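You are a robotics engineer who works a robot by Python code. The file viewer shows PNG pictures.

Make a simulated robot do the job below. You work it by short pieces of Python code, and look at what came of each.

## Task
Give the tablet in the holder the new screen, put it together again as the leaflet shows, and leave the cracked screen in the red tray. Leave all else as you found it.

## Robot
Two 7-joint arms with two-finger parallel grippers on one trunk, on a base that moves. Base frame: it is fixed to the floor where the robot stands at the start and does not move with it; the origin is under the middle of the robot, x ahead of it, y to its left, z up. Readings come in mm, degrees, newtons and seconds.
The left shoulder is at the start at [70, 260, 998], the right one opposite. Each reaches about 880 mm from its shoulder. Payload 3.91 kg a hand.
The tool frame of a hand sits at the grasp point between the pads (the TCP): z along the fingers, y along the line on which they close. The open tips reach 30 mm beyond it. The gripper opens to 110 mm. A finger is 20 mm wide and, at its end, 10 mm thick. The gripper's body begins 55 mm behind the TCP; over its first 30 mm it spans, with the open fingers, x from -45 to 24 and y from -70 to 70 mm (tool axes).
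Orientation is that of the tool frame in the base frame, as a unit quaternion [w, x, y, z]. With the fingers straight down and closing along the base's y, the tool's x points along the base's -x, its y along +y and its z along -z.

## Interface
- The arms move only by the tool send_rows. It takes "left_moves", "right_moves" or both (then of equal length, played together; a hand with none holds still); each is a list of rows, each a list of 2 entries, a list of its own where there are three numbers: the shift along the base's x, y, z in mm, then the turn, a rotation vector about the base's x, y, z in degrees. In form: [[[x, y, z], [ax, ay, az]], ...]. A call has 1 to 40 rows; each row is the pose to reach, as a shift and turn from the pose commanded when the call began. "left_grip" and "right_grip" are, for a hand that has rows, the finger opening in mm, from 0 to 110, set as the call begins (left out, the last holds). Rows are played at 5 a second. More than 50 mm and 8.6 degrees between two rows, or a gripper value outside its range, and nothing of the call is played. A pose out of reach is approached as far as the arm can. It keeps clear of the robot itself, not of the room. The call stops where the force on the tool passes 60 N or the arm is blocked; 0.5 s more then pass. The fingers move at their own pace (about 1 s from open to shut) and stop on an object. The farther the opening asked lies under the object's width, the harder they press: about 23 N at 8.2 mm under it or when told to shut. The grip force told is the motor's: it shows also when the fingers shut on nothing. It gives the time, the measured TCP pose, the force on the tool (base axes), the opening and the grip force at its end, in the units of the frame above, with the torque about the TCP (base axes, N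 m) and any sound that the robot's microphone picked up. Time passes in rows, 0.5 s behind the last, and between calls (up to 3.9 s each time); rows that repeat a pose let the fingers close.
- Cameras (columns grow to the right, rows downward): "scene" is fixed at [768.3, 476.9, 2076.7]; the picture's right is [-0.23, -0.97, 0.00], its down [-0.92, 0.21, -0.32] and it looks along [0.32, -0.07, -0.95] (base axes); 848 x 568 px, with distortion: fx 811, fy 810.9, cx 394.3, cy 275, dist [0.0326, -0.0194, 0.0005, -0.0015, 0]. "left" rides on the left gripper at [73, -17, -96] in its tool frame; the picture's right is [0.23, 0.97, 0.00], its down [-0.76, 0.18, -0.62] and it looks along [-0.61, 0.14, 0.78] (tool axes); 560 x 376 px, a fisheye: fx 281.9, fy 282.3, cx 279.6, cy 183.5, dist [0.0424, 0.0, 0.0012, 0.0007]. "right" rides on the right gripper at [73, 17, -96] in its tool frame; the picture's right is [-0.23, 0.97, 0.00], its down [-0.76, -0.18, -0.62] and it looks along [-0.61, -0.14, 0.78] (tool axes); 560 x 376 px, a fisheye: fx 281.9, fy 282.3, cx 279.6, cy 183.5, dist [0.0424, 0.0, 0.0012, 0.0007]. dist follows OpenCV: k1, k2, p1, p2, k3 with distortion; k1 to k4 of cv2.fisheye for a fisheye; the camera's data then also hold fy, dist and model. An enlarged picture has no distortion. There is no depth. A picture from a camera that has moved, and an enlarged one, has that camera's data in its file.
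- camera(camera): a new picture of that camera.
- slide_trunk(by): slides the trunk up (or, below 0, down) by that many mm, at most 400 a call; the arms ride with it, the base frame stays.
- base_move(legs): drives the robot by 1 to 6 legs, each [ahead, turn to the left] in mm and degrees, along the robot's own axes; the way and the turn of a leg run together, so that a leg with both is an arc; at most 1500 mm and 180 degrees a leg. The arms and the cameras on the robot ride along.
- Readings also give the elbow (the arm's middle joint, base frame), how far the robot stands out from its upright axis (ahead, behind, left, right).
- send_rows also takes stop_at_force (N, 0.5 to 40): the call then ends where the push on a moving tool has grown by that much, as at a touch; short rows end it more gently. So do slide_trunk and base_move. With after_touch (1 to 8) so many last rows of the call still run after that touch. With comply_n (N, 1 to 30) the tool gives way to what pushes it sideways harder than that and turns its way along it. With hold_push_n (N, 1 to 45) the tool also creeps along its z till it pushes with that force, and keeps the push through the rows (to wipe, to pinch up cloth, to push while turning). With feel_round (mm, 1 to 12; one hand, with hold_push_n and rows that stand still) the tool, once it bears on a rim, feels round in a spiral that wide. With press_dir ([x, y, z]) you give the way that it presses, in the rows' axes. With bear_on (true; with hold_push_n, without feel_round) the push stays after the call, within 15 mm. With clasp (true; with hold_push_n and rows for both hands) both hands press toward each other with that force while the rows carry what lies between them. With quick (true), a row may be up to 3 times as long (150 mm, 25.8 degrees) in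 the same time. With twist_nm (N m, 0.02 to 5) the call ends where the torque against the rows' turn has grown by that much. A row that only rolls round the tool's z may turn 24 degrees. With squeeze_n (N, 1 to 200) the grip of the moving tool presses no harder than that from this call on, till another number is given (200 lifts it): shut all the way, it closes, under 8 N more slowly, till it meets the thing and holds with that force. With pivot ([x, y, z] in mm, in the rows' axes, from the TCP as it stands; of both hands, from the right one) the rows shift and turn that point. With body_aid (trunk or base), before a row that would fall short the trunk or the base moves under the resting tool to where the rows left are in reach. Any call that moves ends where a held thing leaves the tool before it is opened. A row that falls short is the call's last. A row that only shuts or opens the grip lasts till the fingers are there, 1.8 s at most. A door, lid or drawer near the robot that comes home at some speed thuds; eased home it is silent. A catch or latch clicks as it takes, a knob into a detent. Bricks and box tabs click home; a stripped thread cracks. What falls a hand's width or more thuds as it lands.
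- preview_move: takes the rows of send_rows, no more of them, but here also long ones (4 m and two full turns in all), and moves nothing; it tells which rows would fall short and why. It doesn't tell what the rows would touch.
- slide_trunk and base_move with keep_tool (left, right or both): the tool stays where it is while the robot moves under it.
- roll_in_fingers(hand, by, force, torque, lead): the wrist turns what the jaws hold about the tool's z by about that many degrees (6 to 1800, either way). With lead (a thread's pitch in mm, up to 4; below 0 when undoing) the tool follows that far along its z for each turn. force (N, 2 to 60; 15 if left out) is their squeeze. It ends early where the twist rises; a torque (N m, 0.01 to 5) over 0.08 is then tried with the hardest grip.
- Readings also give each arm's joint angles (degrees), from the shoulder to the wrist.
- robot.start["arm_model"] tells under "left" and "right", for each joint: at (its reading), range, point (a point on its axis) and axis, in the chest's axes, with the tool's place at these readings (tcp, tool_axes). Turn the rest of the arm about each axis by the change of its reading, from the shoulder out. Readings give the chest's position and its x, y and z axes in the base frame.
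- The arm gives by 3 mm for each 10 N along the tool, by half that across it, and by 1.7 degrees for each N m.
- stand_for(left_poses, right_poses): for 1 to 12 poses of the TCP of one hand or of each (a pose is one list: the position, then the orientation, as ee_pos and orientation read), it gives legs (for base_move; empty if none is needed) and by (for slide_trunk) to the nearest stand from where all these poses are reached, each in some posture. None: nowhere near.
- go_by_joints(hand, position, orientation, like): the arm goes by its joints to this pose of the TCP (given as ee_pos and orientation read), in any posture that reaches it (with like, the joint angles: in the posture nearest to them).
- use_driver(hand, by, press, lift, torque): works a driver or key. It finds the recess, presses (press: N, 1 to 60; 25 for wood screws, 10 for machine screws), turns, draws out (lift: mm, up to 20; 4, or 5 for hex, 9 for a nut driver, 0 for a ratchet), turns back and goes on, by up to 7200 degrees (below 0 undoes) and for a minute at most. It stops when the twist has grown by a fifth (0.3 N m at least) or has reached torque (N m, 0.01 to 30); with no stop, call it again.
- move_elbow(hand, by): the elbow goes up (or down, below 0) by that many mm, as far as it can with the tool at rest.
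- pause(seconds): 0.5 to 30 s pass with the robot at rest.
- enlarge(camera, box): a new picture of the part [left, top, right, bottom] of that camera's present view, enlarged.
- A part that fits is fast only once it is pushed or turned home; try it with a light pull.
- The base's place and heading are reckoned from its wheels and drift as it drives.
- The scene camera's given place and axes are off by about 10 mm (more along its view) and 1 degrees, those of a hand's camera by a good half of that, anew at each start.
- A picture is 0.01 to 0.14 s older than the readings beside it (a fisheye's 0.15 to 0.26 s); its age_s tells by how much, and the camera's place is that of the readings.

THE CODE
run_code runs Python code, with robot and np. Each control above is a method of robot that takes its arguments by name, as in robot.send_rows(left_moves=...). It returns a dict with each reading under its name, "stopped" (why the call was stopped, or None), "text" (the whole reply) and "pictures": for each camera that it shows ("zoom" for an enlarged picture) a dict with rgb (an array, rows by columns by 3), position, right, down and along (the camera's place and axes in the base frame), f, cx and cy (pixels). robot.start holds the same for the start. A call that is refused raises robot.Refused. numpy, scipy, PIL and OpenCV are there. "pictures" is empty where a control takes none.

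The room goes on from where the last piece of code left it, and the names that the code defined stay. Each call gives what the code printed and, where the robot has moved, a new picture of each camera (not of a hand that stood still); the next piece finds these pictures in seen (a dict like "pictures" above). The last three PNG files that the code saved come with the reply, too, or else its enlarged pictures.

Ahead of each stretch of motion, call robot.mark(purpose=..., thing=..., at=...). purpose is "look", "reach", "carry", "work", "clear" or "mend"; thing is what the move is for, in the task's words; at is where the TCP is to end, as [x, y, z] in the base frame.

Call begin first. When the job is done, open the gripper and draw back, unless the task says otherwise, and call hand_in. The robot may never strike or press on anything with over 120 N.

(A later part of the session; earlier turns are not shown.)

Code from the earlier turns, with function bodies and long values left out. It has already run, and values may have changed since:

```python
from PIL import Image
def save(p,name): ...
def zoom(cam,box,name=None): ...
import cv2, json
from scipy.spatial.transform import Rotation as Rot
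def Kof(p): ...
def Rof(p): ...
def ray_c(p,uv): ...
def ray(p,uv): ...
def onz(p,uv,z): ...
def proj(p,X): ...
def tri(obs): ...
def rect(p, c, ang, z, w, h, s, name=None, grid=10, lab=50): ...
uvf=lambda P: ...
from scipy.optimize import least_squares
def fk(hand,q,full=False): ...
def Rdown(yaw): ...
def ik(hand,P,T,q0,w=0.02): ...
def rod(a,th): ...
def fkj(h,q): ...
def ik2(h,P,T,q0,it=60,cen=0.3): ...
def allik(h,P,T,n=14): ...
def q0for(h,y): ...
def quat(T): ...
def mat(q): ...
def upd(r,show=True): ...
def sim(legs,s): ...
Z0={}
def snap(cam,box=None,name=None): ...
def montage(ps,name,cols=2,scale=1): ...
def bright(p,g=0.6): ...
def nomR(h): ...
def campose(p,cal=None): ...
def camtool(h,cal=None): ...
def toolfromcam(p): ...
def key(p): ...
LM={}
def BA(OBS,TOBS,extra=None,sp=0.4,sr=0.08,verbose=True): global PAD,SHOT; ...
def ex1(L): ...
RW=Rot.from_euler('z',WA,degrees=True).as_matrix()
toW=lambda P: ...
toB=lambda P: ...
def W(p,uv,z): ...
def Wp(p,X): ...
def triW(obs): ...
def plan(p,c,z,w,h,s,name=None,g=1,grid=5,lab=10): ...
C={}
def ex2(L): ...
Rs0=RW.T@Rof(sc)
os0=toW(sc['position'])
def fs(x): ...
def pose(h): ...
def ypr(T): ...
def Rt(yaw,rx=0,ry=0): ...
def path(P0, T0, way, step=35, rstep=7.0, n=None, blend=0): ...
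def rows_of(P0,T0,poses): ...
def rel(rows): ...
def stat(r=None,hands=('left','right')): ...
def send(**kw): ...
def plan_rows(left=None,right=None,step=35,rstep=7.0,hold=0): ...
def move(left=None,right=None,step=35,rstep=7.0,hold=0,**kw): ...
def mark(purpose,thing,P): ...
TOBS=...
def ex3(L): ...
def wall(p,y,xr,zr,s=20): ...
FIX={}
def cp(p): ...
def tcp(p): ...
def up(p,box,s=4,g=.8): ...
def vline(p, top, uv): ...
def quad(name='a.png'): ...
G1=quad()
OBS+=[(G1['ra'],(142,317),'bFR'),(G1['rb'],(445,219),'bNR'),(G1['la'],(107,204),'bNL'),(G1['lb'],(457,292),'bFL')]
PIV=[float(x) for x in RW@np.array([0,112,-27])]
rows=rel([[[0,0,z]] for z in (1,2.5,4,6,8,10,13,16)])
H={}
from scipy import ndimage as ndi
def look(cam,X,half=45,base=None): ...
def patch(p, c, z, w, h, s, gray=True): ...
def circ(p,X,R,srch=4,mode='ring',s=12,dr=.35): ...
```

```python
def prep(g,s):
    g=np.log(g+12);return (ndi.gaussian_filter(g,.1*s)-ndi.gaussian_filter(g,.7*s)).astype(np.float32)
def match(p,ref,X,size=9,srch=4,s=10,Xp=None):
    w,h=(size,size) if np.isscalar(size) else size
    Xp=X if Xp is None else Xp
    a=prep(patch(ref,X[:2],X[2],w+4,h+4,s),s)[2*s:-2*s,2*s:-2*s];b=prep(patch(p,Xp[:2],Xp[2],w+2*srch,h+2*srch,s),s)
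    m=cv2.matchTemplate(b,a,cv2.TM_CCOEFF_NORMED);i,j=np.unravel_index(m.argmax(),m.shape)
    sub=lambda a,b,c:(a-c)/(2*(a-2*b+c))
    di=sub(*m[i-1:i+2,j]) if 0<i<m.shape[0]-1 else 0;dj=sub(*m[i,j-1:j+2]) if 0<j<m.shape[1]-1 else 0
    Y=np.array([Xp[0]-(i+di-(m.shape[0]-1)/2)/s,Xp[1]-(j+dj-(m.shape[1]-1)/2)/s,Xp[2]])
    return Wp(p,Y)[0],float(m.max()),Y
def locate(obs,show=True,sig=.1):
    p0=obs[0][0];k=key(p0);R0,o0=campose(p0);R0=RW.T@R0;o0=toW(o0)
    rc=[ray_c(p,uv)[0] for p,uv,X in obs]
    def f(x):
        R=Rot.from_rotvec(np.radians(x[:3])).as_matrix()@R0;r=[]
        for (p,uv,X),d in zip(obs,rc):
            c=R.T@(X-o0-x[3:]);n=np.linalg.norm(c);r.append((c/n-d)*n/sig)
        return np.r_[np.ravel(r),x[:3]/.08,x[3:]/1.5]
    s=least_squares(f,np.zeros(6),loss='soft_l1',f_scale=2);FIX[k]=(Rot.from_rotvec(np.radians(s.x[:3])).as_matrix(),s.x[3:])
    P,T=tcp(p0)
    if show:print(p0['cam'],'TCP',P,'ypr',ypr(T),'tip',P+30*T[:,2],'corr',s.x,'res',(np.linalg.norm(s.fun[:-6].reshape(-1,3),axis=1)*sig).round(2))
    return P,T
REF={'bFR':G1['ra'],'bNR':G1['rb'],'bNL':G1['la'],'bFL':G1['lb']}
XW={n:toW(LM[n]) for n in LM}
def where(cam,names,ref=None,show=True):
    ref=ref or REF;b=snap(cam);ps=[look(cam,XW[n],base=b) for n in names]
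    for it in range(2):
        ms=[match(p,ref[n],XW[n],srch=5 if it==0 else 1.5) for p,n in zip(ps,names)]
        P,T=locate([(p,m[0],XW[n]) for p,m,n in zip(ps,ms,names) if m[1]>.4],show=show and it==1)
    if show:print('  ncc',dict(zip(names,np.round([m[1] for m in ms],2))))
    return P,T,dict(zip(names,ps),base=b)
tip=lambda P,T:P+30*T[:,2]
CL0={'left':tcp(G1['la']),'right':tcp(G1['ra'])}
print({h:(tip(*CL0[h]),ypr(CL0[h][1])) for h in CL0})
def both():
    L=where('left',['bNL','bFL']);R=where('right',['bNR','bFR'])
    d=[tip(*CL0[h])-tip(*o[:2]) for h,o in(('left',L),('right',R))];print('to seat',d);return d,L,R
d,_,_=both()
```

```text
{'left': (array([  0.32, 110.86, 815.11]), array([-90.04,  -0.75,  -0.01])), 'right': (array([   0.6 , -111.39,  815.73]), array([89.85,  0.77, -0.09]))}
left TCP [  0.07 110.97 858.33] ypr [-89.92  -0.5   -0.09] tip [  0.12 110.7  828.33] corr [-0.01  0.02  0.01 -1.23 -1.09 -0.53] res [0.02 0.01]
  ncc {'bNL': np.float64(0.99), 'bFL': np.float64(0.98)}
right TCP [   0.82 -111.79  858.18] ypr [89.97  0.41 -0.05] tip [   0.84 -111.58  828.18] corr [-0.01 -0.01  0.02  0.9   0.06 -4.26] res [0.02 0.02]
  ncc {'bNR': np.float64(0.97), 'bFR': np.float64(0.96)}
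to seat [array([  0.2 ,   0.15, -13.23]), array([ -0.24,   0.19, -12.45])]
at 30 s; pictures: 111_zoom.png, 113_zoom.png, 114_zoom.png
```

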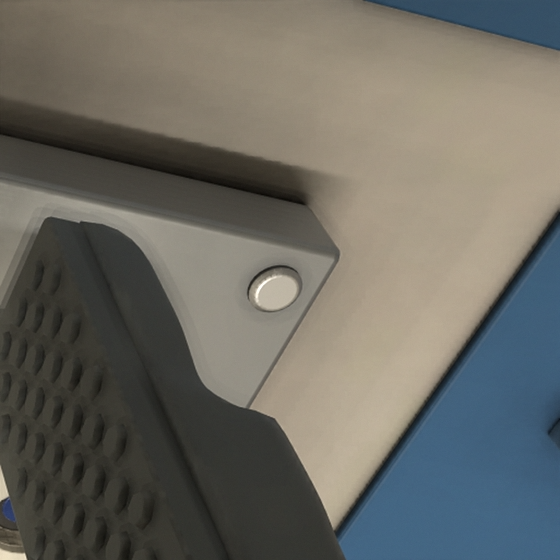

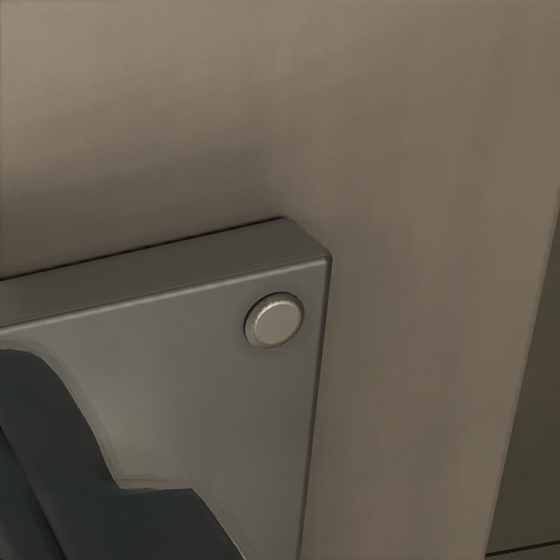

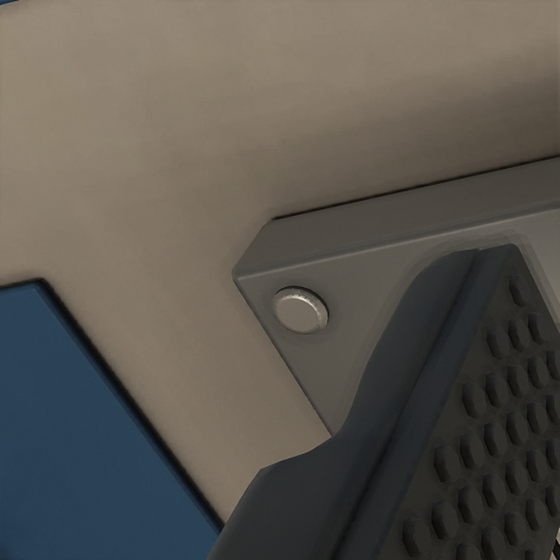

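```python
def blank(): Image.new('RGB',(8,8)).save('n.png')
mark('mend','tablet back into its holder',[0,-112,845])
rows=rel([[[0,0.15,z]] for z in (-3,-7,-10,-12,-13.5,-14.5)])
r=send(left_moves=rows,right_moves=rows,clasp=True,hold_push_n=18,pivot=PIV)
d,_,_=both();blank()
```

```text
t 31.2 stopped: None ["left joints allow a turn about the tool's z of: [270.0, -70.0]", "right joints allow a turn about the tool's z of: [60.0, -290.0]"]
left P [ -0.31 111.42 846.5 ] ypr [-90.11  -0.41  -0.05] F [ 0.45 18.6  -0.9 ] M [ 0.48 -0.02 -0.02] w 65.6 gf 0.8 q [106, 31, -121, 134, -64, -5, 100]
right P [  -0.36 -111.63  847.9 ] ypr [89.99  0.36 -0.05] F [ -0.65 -18.    -1.2 ] M [-0.47 -0.01  0.04] w 66.2 gf 0.1 q [104, -3, -112, 113, -63, 4, 113]
left TCP [  0.22 111.03 846.29] ypr [-90.    -0.48  -0.1 ] tip [  0.27 110.78 816.29] corr [-0.    0.    0.01  0.38 -0.02  1.44] res [0.01 0.01]
  ncc {'bNL': np.float64(0.99), 'bFL': np.float64(0.98)}
right TCP [   0.56 -111.64  847.38] ypr [89.86  0.43  0.02] tip [   0.55 -111.42  817.38] corr [-0.    0.03 -0.06  0.49  0.37 -1.47] res [0.04 0.04]
  ncc {'bNR': np.float64(0.99), 'bFR': np.float64(0.97)}
to seat [array([ 0.05,  0.08, -1.18]), array([ 0.06,  0.03, -1.65])]
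at 31 s; pictures: scene, right, left, n.png
```

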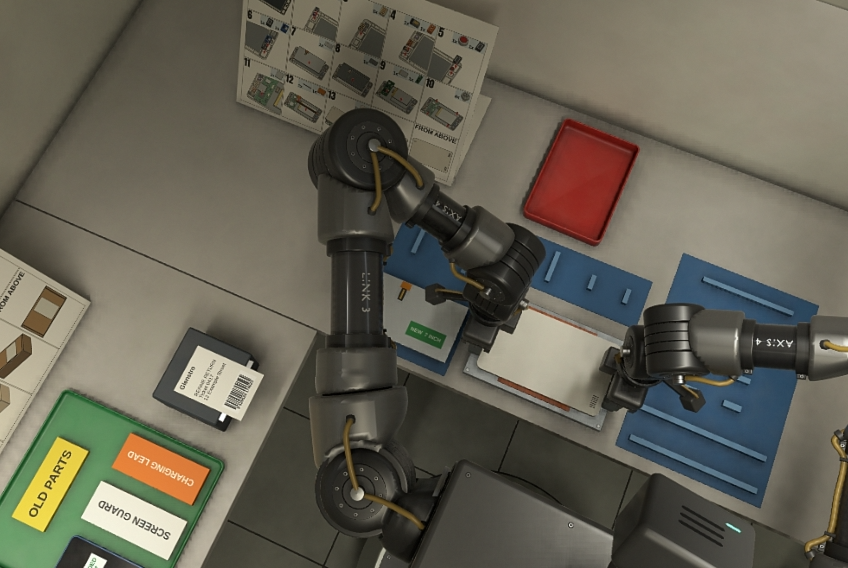

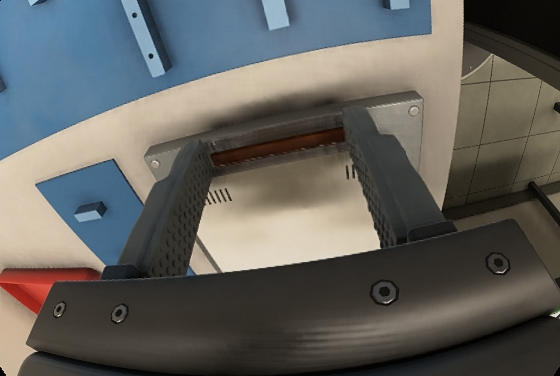

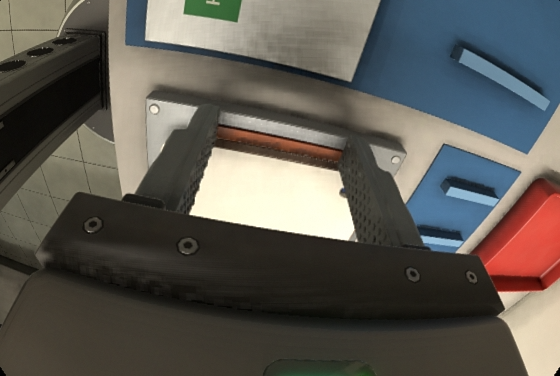

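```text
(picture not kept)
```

```python
mark('work','back cover',[0,-112,845])
rows=rel([[[0,0,-1.5],[0,0,0]],[[0,0,-2.5],[0,0,0]],[[0,0,-2.5],[0,0,.4]],[[0,0,-2.5],[0,0,.8]],[[0,0,-2.5],[0,0,1.2]]])
r=send(left_moves=rows,right_moves=rows,clasp=True,hold_push_n=25,pivot=PIV)
d,_,_=both();blank()
```

```text
t 32.4 stopped: None ["left joints allow a turn about the tool's z of: [270.0, -70.0]", "right joints allow a turn about the tool's z of: [60.0, -290.0]"]
left P [ -1.58 111.11 846.5 ] ypr [-89.6   -0.41  -0.31] F [ 4.45 26.14  7.  ] M [ 0.62  0.19 -0.48] w 65.0 gf 0.0 q [106, 31, -121, 134, -64, -6, 101]
right P [   1.01 -110.62  847.1 ] ypr [90.4   0.05 -0.15] F [ -4.12 -23.91   5.6 ] M [-0.57  0.14 -0.34] w 65.5 gf 0.1 q [104, -4, -112, 113, -64, 4, 112]
left TCP [ -0.39 111.07 844.93] ypr [-89.6   -0.44  -0.24] tip [ -0.26 110.84 814.93] corr [-0.01 -0.04 -0.08  0.53 -0.55  0.8 ] res [0.05 0.05]
  ncc {'bNL': np.float64(0.98), 'bFL': np.float64(0.98)}
right TCP [   0.64 -111.34  845.89] ypr [90.05  0.01 -0.18] tip [   0.74 -111.33  815.89] corr [-0.    0.1  -0.33 -0.17  0.73 -2.17] res [0.12 0.13]
  ncc {'bNR': np.float64(0.99), 'bFR': np.float64(0.99)}
to seat [array([0.58, 0.02, 0.18]), array([-0.14, -0.06, -0.16])]
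at 32 s; pictures: scene, n.png
```

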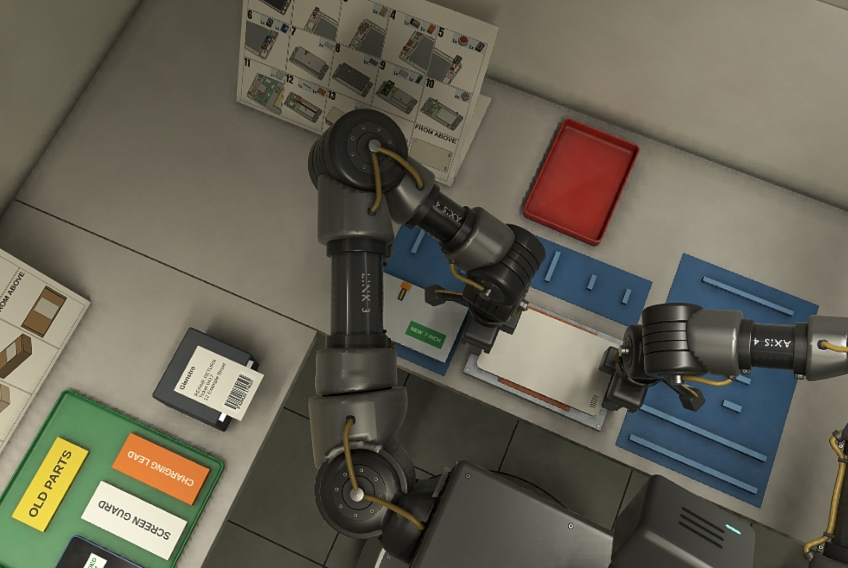

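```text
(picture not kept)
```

```python
rows=rel([[[0,0,0],[0,0,.6]],[[0,0,.5],[0,0,1.2]],[[0,0,1.5],[0,0,1.4]],[[0,0,2.5],[0,0,1.4]],[[0,0,3.5],[0,0,1.4]],[[0,0,4.5],[0,0,1.4]],[[0,0,5.5],[0,0,1.4]]])
r=send(left_moves=rows,right_moves=rows,clasp=True,hold_push_n=30,pivot=PIV)
d,_,_=both();G3=quad()
```

```text
t 34.1 stopped: None ["left joints allow a turn about the tool's z of: [270.0, -60.0]", "right joints allow a turn about the tool's z of: [60.0, -290.0]", 'heard: pop']
left P [ -2.41 111.23 847.2 ] ypr [-89.09   0.46  -0.61] F [ 6.26 29.59 -5.7 ] M [ 0.85 -0.39 -0.98] w 64.5 gf 0.1 q [106, 30, -121, 135, -65, -6, 103]
right P [   3.46 -110.92  848.8 ] ypr [90.66 -0.51  0.77] F [ -8.83 -28.13  -5.2 ] M [-0.85  0.39 -0.87] w 64.0 gf 0.0 q [104, -4, -112, 112, -64, 5, 111]
left TCP [ -2.06 110.69 846.02] ypr [-89.01   0.53  -0.71] tip [ -1.69 110.97 816.03] corr [ 0.    0.02  0.02 -0.79 -0.24 -0.54] res [0.02 0.02]
  ncc {'bNL': np.float64(0.99), 'bFL': np.float64(0.99)}
right TCP [   3.5  -111.05  846.23] ypr [90.86 -0.54  0.67] tip [   3.15 -111.33  816.23] corr [-0.01 -0.03  0.04  1.43 -0.04 -2.4 ] res [0.03 0.03]
  ncc {'bNR': np.float64(0.98), 'bFR': np.float64(0.98)}
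to seat [array([ 2.01, -0.11, -0.92]), array([-2.54, -0.06, -0.5 ])]
at 34 s; pictures: scene, a.png
```

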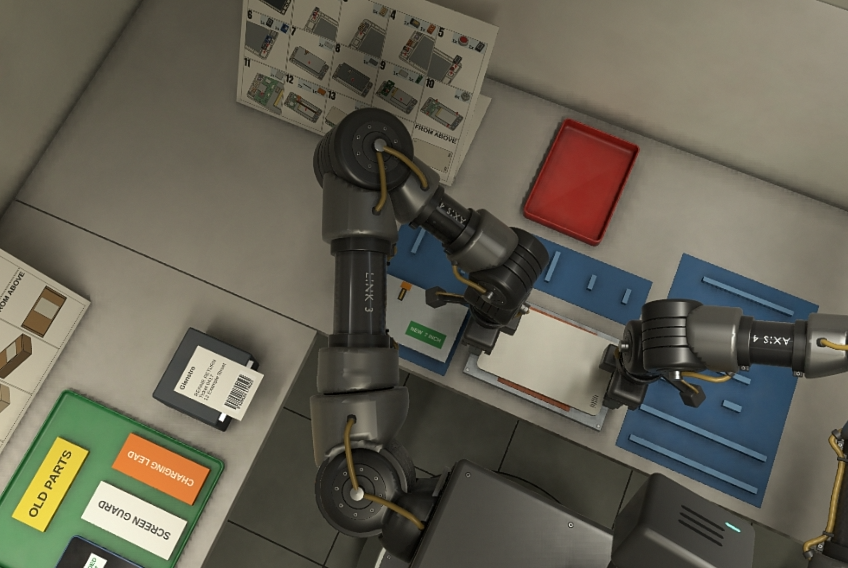

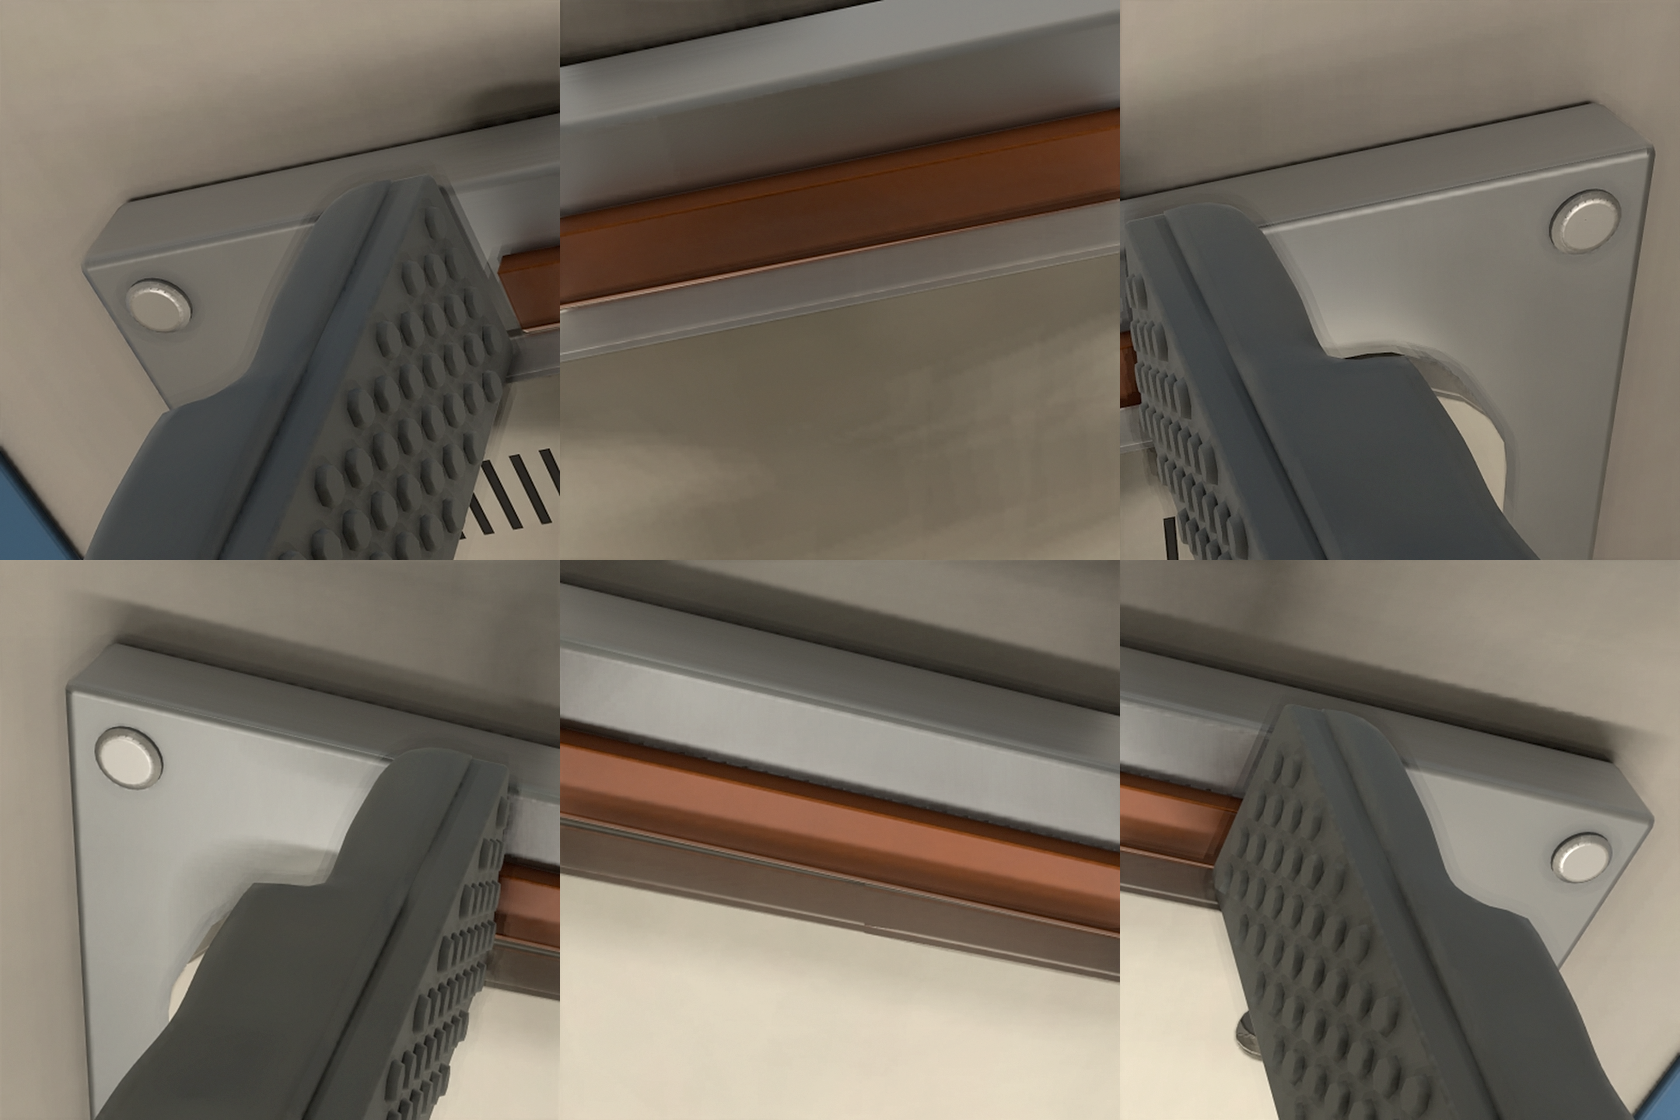

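```python
mark('work','back cover',[0,-112,864])
rows=rel([[[0,0,0],[0,0,-.7]],[[0,0,.5],[0,0,-1.5]],[[0,0,1.5],[0,0,-2.0]],[[0,0,3],[0,0,-2.0]],[[0,0,5],[0,0,-2.0]],[[0,0,8],[0,0,-2.0]],[[0,0,12],[0,0,-2.0]],[[0,0,17],[0,0,-2.0]]])
r=send(left_moves=rows,right_moves=rows,clasp=True,hold_push_n=16,pivot=PIV)
d,_,_=both();G4=quad()
```

```text
t 36.2 stopped: None ["left joints allow a turn about the tool's z of: [270.0, -70.0]", "right joints allow a turn about the tool's z of: [60.0, -290.0]"]
left P [ -2.01 111.53 867.  ] ypr [-89.6   -0.72  -0.15] F [-1.11 15.83 -0.8 ] M [ 0.38 -0.15 -0.13] w 65.5 gf 0.0 q [109, 32, -119, 136, -65, -2, 102]
right P [   2.13 -112.65  867.6 ] ypr [90.4   0.62  0.2 ] F [  0.25 -16.34  -0.9 ] M [-0.46  0.11  0.  ] w 65.1 gf 0.1 q [106, -2, -110, 114, -64, 6, 112]
left TCP [ -1.14 111.17 864.82] ypr [-89.55  -0.76  -0.2 ] tip [ -1.04 110.78 834.82] corr [-0.    0.   -0.03 -1.45 -0.45 -0.22] res [0.01 0.02]
  ncc {'bNL': np.float64(0.98), 'bFL': np.float64(0.98)}
right TCP [   2.16 -111.75  865.04] ypr [90.35  0.72  0.1 ] tip [   2.1  -111.37  835.04] corr [-0.01 -0.    0.02 -0.32  0.06 -2.86] res [0.02 0.01]
  ncc {'bNR': np.float64(0.96), 'bFR': np.float64(0.94)}
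to seat [array([  1.36,   0.08, -19.72]), array([ -1.5 ,  -0.02, -19.31])]
at 36 s; pictures: scene, right, left, a.png
```

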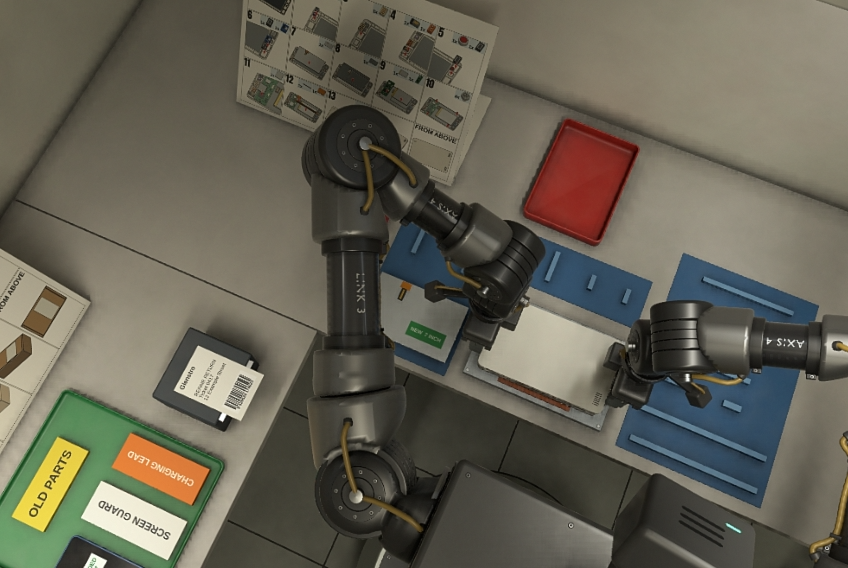

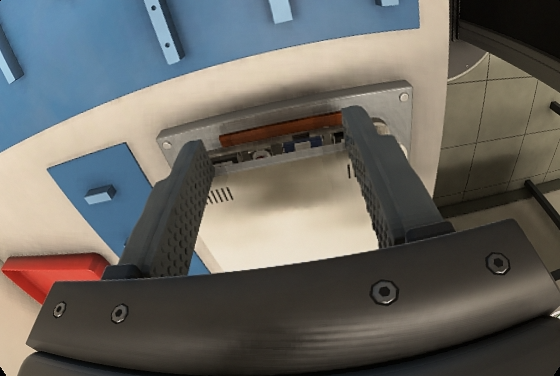

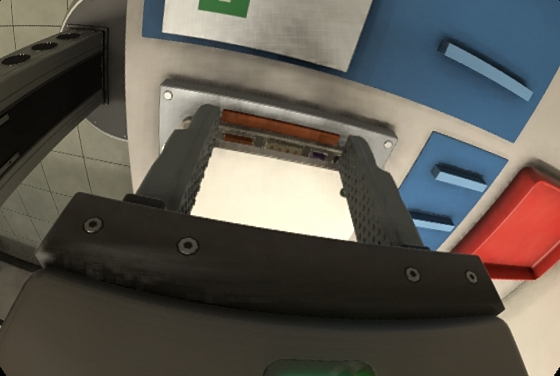

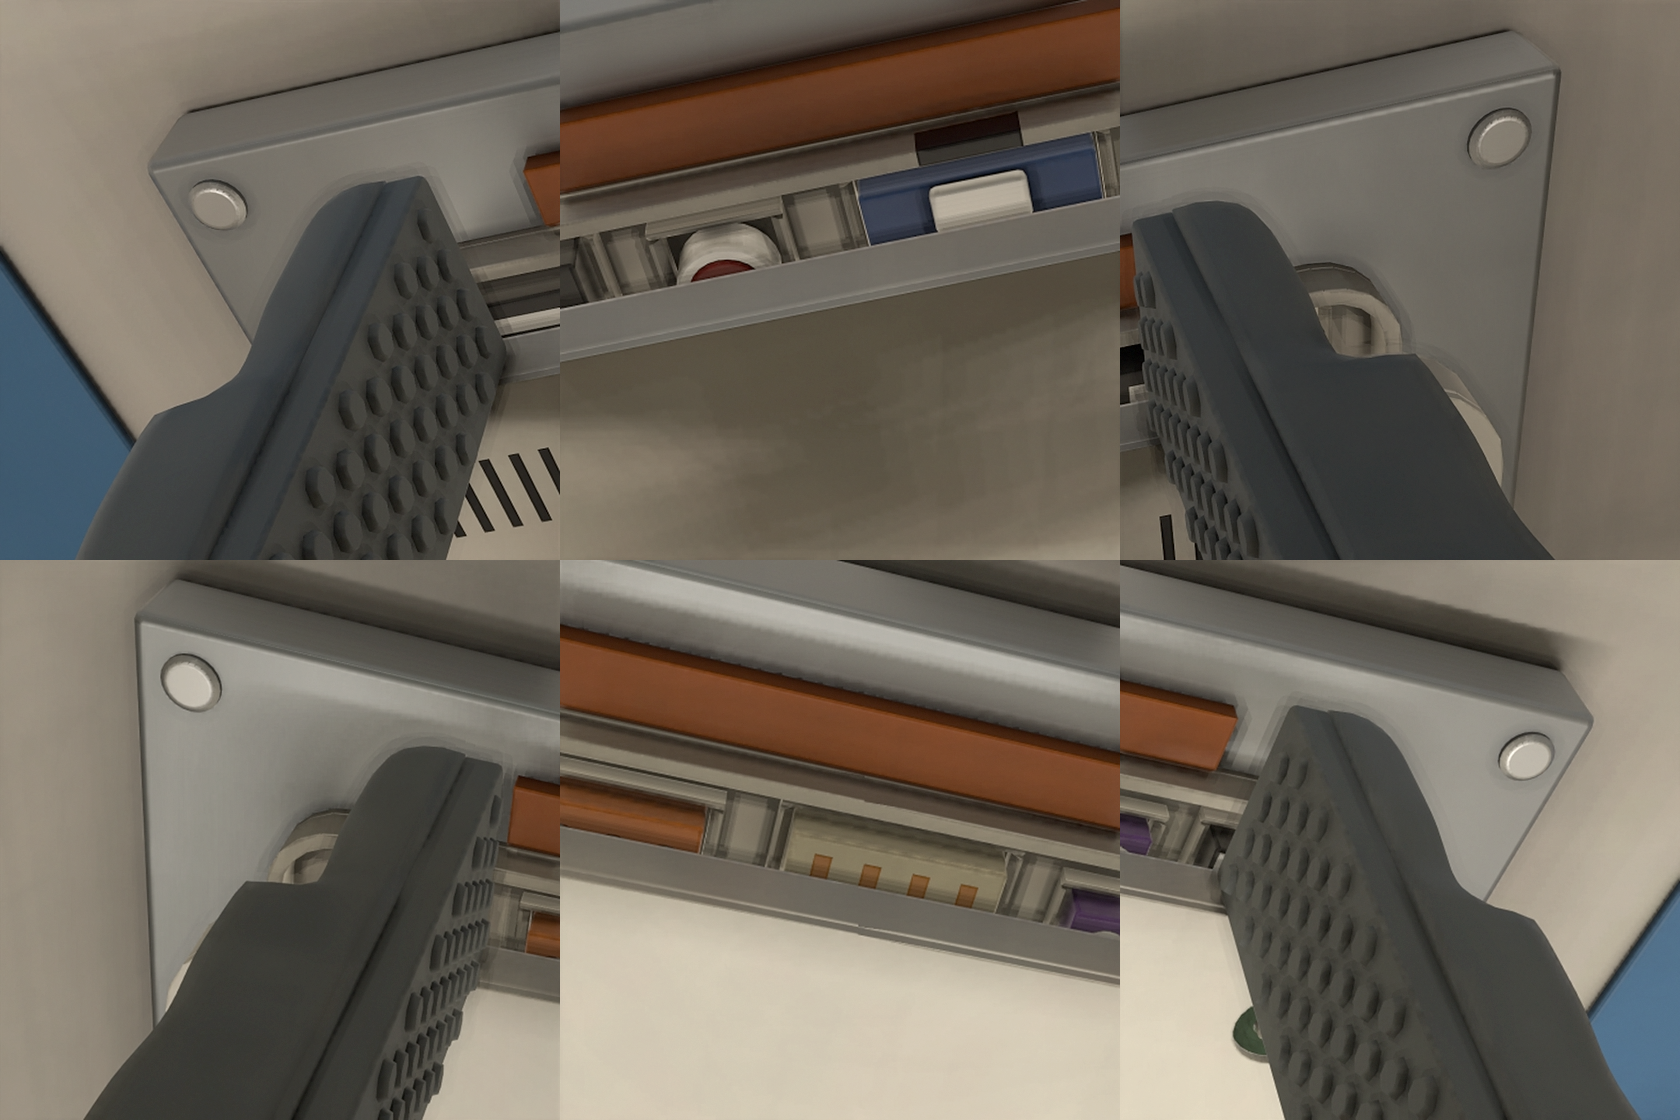

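```python
for n in LM: XW[n]=toW(LM[n])
s=least_squares(fs,np.zeros(6));SCN=(Rot.from_rotvec(np.radians(s.x[:3])).as_matrix()@Rs0,os0+s.x[3:])
print(triW([(C['r_rail'],(76,45)),(C['r_rail2'],(507,346))]))
a=plan(Z0['matR3'],(-40,-260),809,240,110,6,lab=10);b=plan(C['r_rail'],(-10,-190),809,120,150,6)
Image.fromarray(a).save('a.png');Image.fromarray(b).save('b.png')
print(XW['mNL'],XW['rNL'])
E1={'r':snap('right',[140,0,430,100])};save(E1['r'],'c.png')
```

```text
(array([ -12.92, -194.6 , 1058.27]), [0.0, 0.0])
[105.09 124.44 799.68] [ -85.34 -145.66  799.68]
at 36 s; pictures: a.png, b.png, c.png
```

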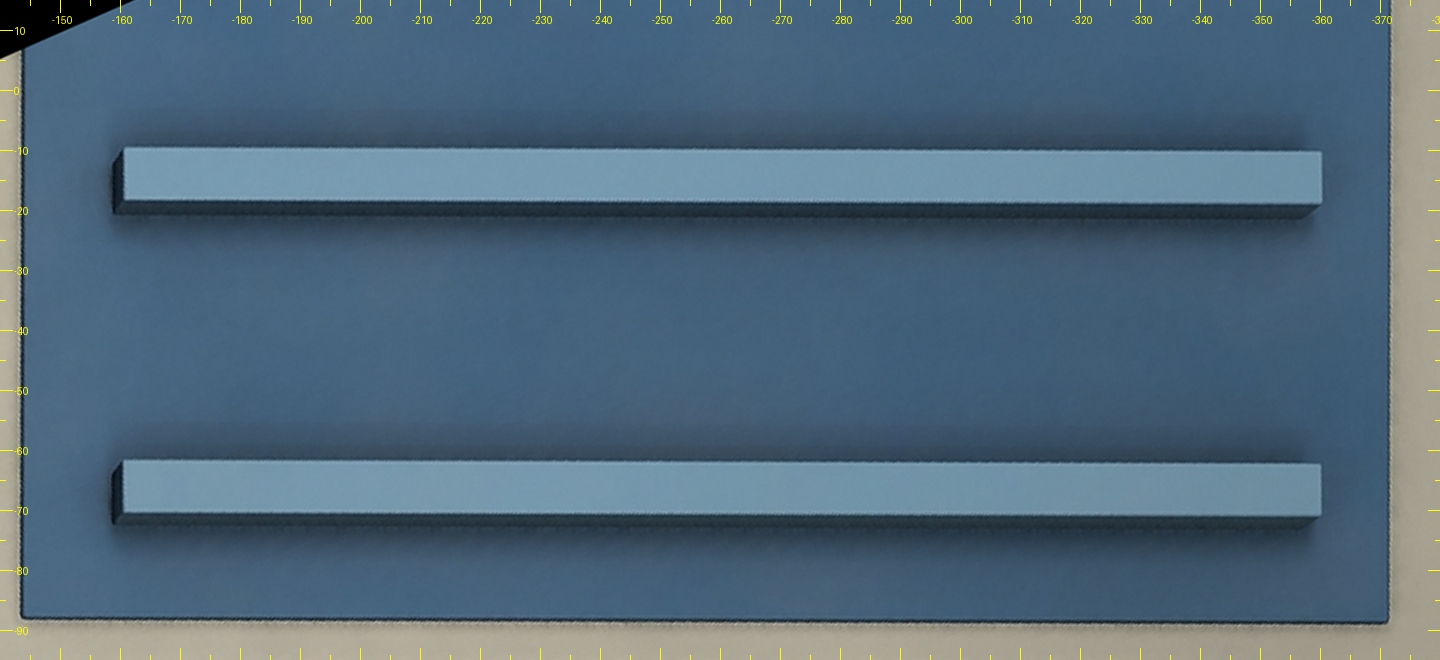

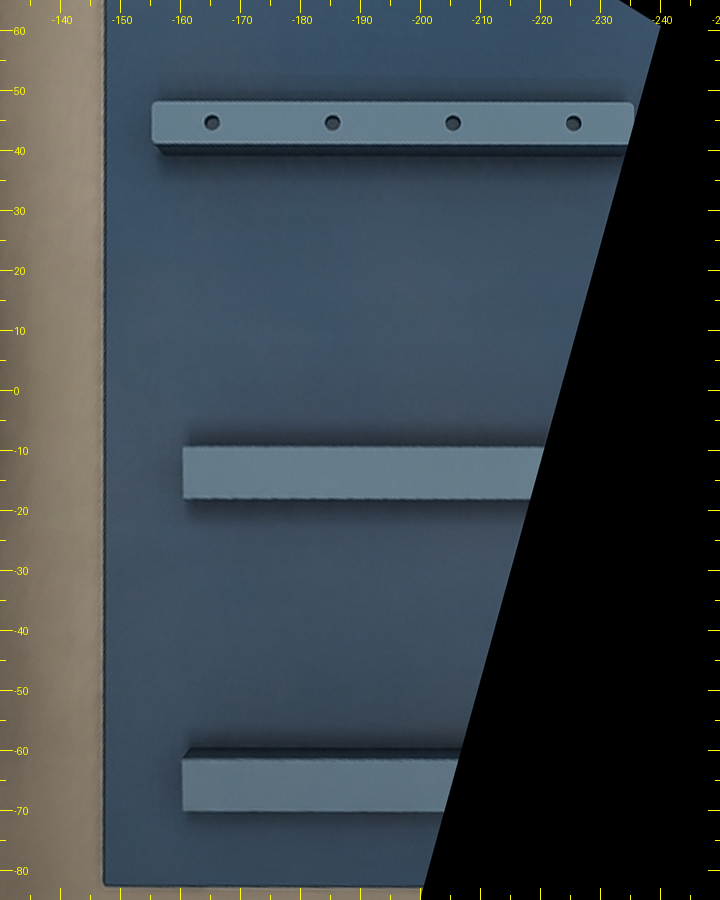

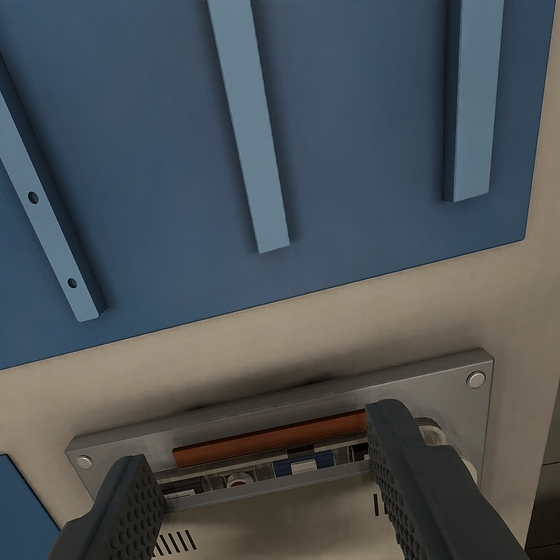

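```python
def relpath(way,step=30,rstep=5):
    ps=path(np.zeros(3),np.eye(3),[(w[0],Rot.from_rotvec(np.radians(w[1])).as_matrix() if len(w)>1 and w[1] is not None else None)+tuple(w[2:]) for w in way],step,rstep)
    return rows_of(np.zeros(3),np.eye(3),ps)
mark('carry','back cover',[-40,-372,845])
rows=relpath([([-3,-20,7],),([-38,-240,6],[0,0,-.4]),([-40.3,-260,-2],None,20),([-40.3,-260,-18],None,12)],step=28)
print(len(rows),robot.preview_move(left_moves=rows,right_moves=rows)['text'])
r=send(left_moves=rows,right_moves=rows,clasp=True,hold_push_n=14,pivot=PIV)
K1={'r':snap('right',[185,75,375,215]),'l':snap('left',[185,75,375,215])}
montage([K1['r'],K1['l']],'a.png')
Z1={'in':snap('scene',[455,280,645,440],'b.png')}
```

```text
13 every row is in reach
t 39.4 stopped: None ["left joints allow a turn about the tool's z of: [240.0, -50.0]", "right joints allow a turn about the tool's z of: [70.0, -270.0]"]
left P [ -40.31 -175.75  851.4 ] ypr [-89.75  -1.64  -0.2 ] F [-0.9   2.57  7.7 ] M [ 0.09 -0.01  0.02] w 65.8 gf 0.0 q [102, -13, -107, 109, -66, 4, 123]
right P [ -40.08 -344.91  849.9 ] ypr [90.04  2.1  -0.16] F [-0.8   0.41  0.2 ] M [-0.02 -0.    0.04] w 65.9 gf 0.0 q [104, 36, -117, 140, -68, -7, 98]
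at 39 s; pictures: scene, right, left, a.png, b.png
```

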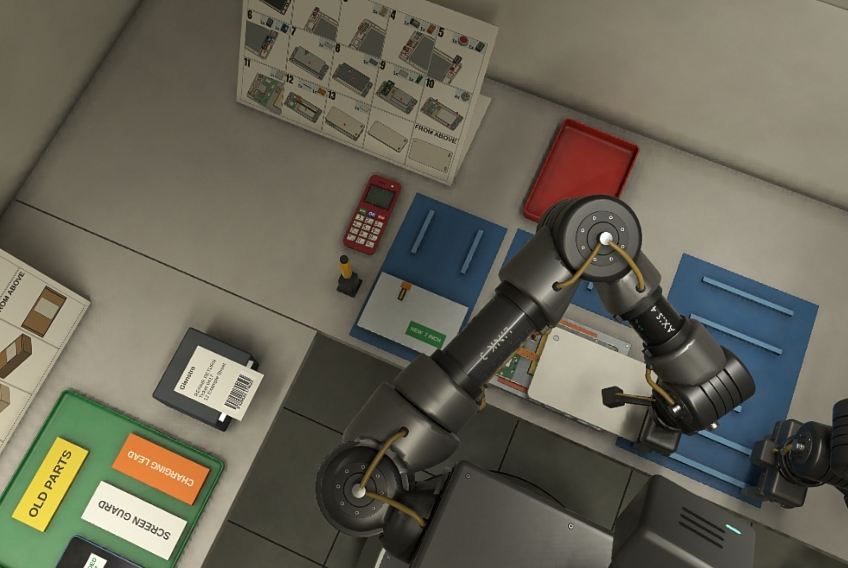

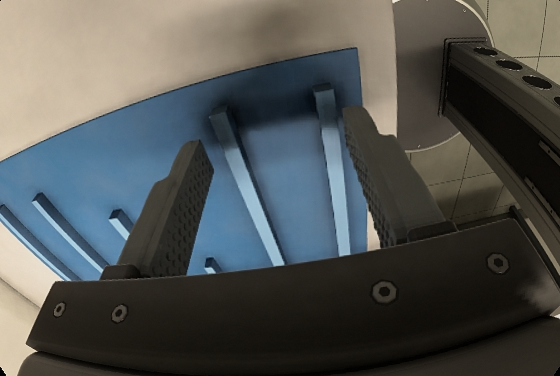

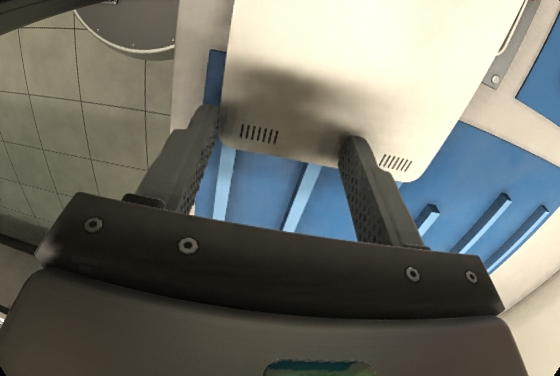

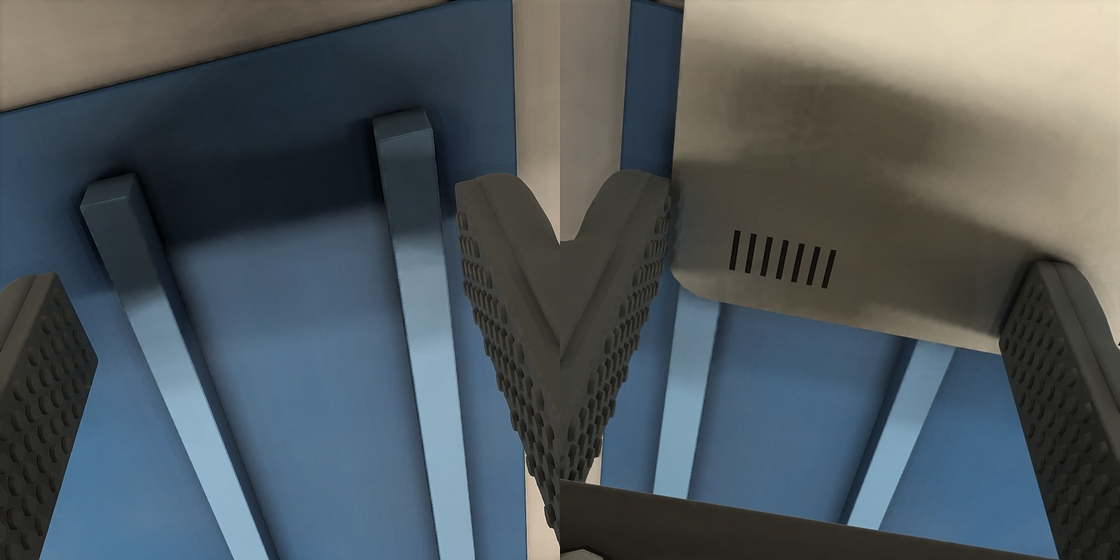

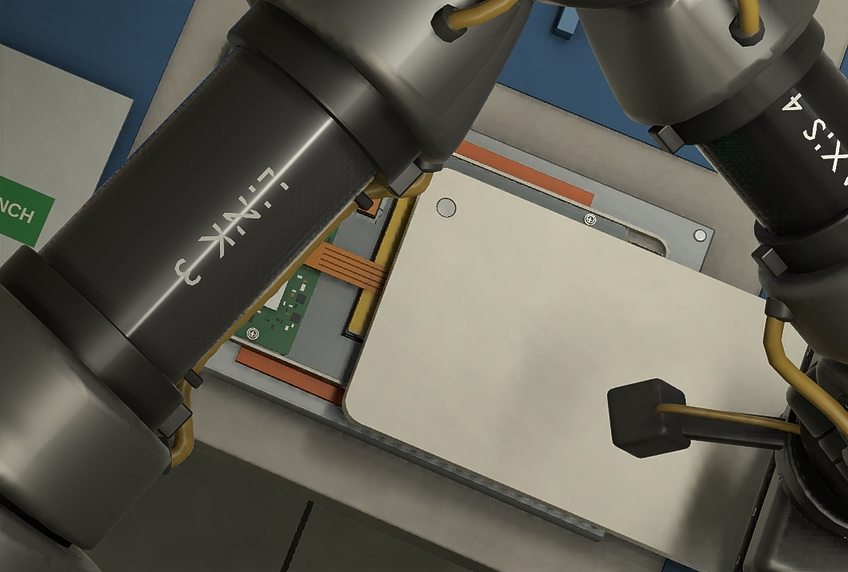

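```python
M1={}
M1['s']=snap('scene',[510,310,670,470]);M1['l1']=snap('left',[190,0,370,180]);M1['l2']=snap('left',[360,20,540,200])
save(M1['s'],'a.png');montage([M1['l1'],M1['l2']],'b.png')
plan(M1['s'],(-10,-90),824,260,200,5,'c.png');
```

```text
at 39 s; pictures: a.png, b.png, c.png
```

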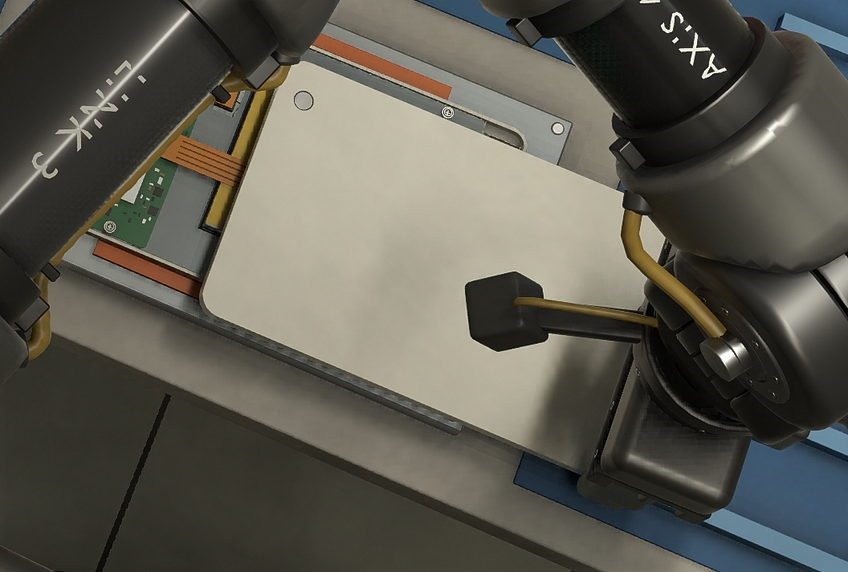

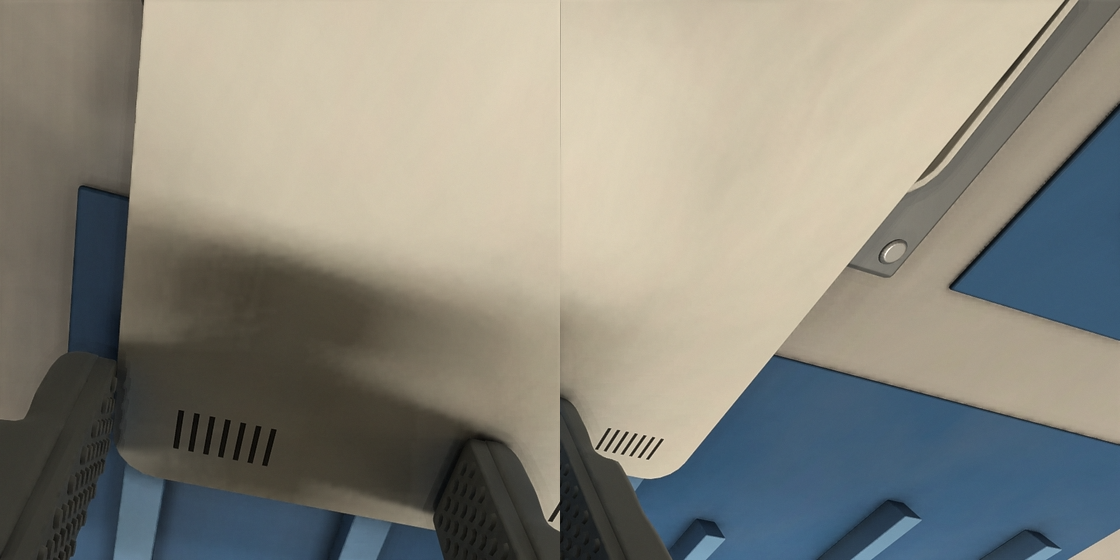

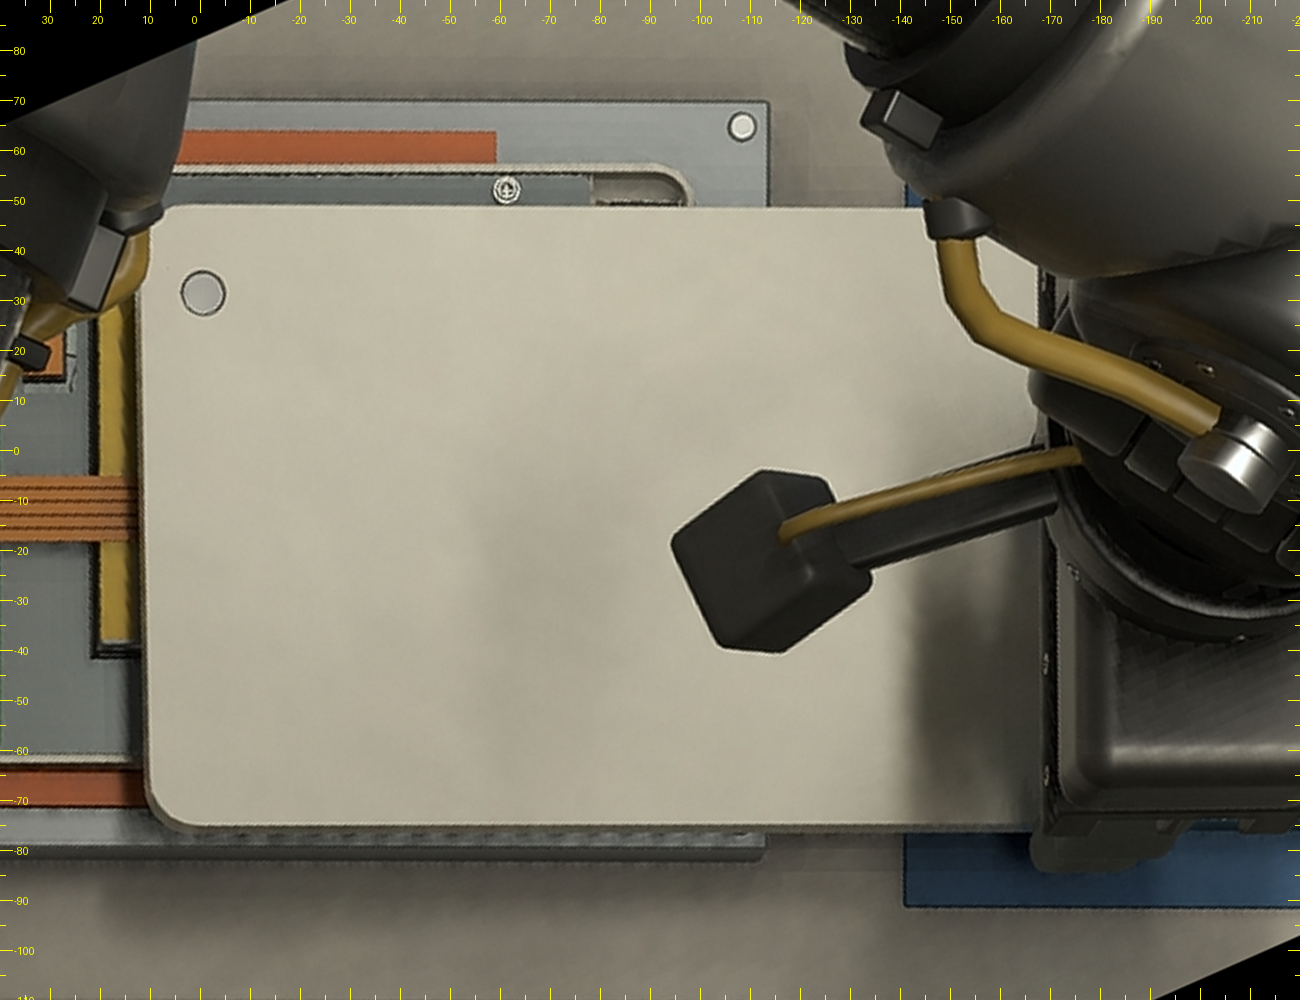

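```python
mark('mend','back cover',[-13,32,868])
r=send(left_moves=rel([[[0,0,z]] for z in (2,5,9,15,24)]))
wl=[([-35,-140,885],Rt(-90,-2.5)),([-15,15,885],None),([-13,32,870],None)];wr=[([-13,-214,862],Rt(90,2.5))]
r=move(wl,wr,step=30)
M2={'r':snap('right',[185,75,375,265]),'l':snap('left',[185,75,375,265])}
montage([M2['r'],M2['l']],'a.png')
M2['s']=snap('scene',[510,310,670,470])
plan(M2['s'],(-10,-90),826,260,200,4,'c.png');
```

```text
t 40.8 stopped: None ["left joints allow a turn about the tool's z of: [260.0, -50.0]"]
left P [ -39.67 -175.27  873.3 ] ypr [-89.85  -1.95  -0.05] F [0.14 0.48 0.  ] M [-0.02 -0.01 -0.01] w 65.7 gf 0.0 q [104, -12, -105, 110, -67, 6, 124]
t 43.1 stopped: None ["left joints allow a turn about the tool's z of: [280.0, -50.0]", "right joints allow a turn about the tool's z of: [60.0, -280.0]"]
left P [-13.13  31.4  869.6 ] ypr [-89.96  -2.61   0.16] F [ 0.52  0.14 -1.2 ] M [ 0.01 -0.02  0.02] w 65.7 gf 0.2 q [104, 20, -111, 134, -67, -2, 113]
right P [ -14.46 -213.34  861.2 ] ypr [90.04  2.41  0.2 ] F [-1.04  0.23 -0.5 ] M [ 0.01 -0.01 -0.01] w 65.9 gf 0.0 q [103, 14, -111, 129, -66, -1, 110]
at 43 s; pictures: scene, right, left, a.png, c.png
```

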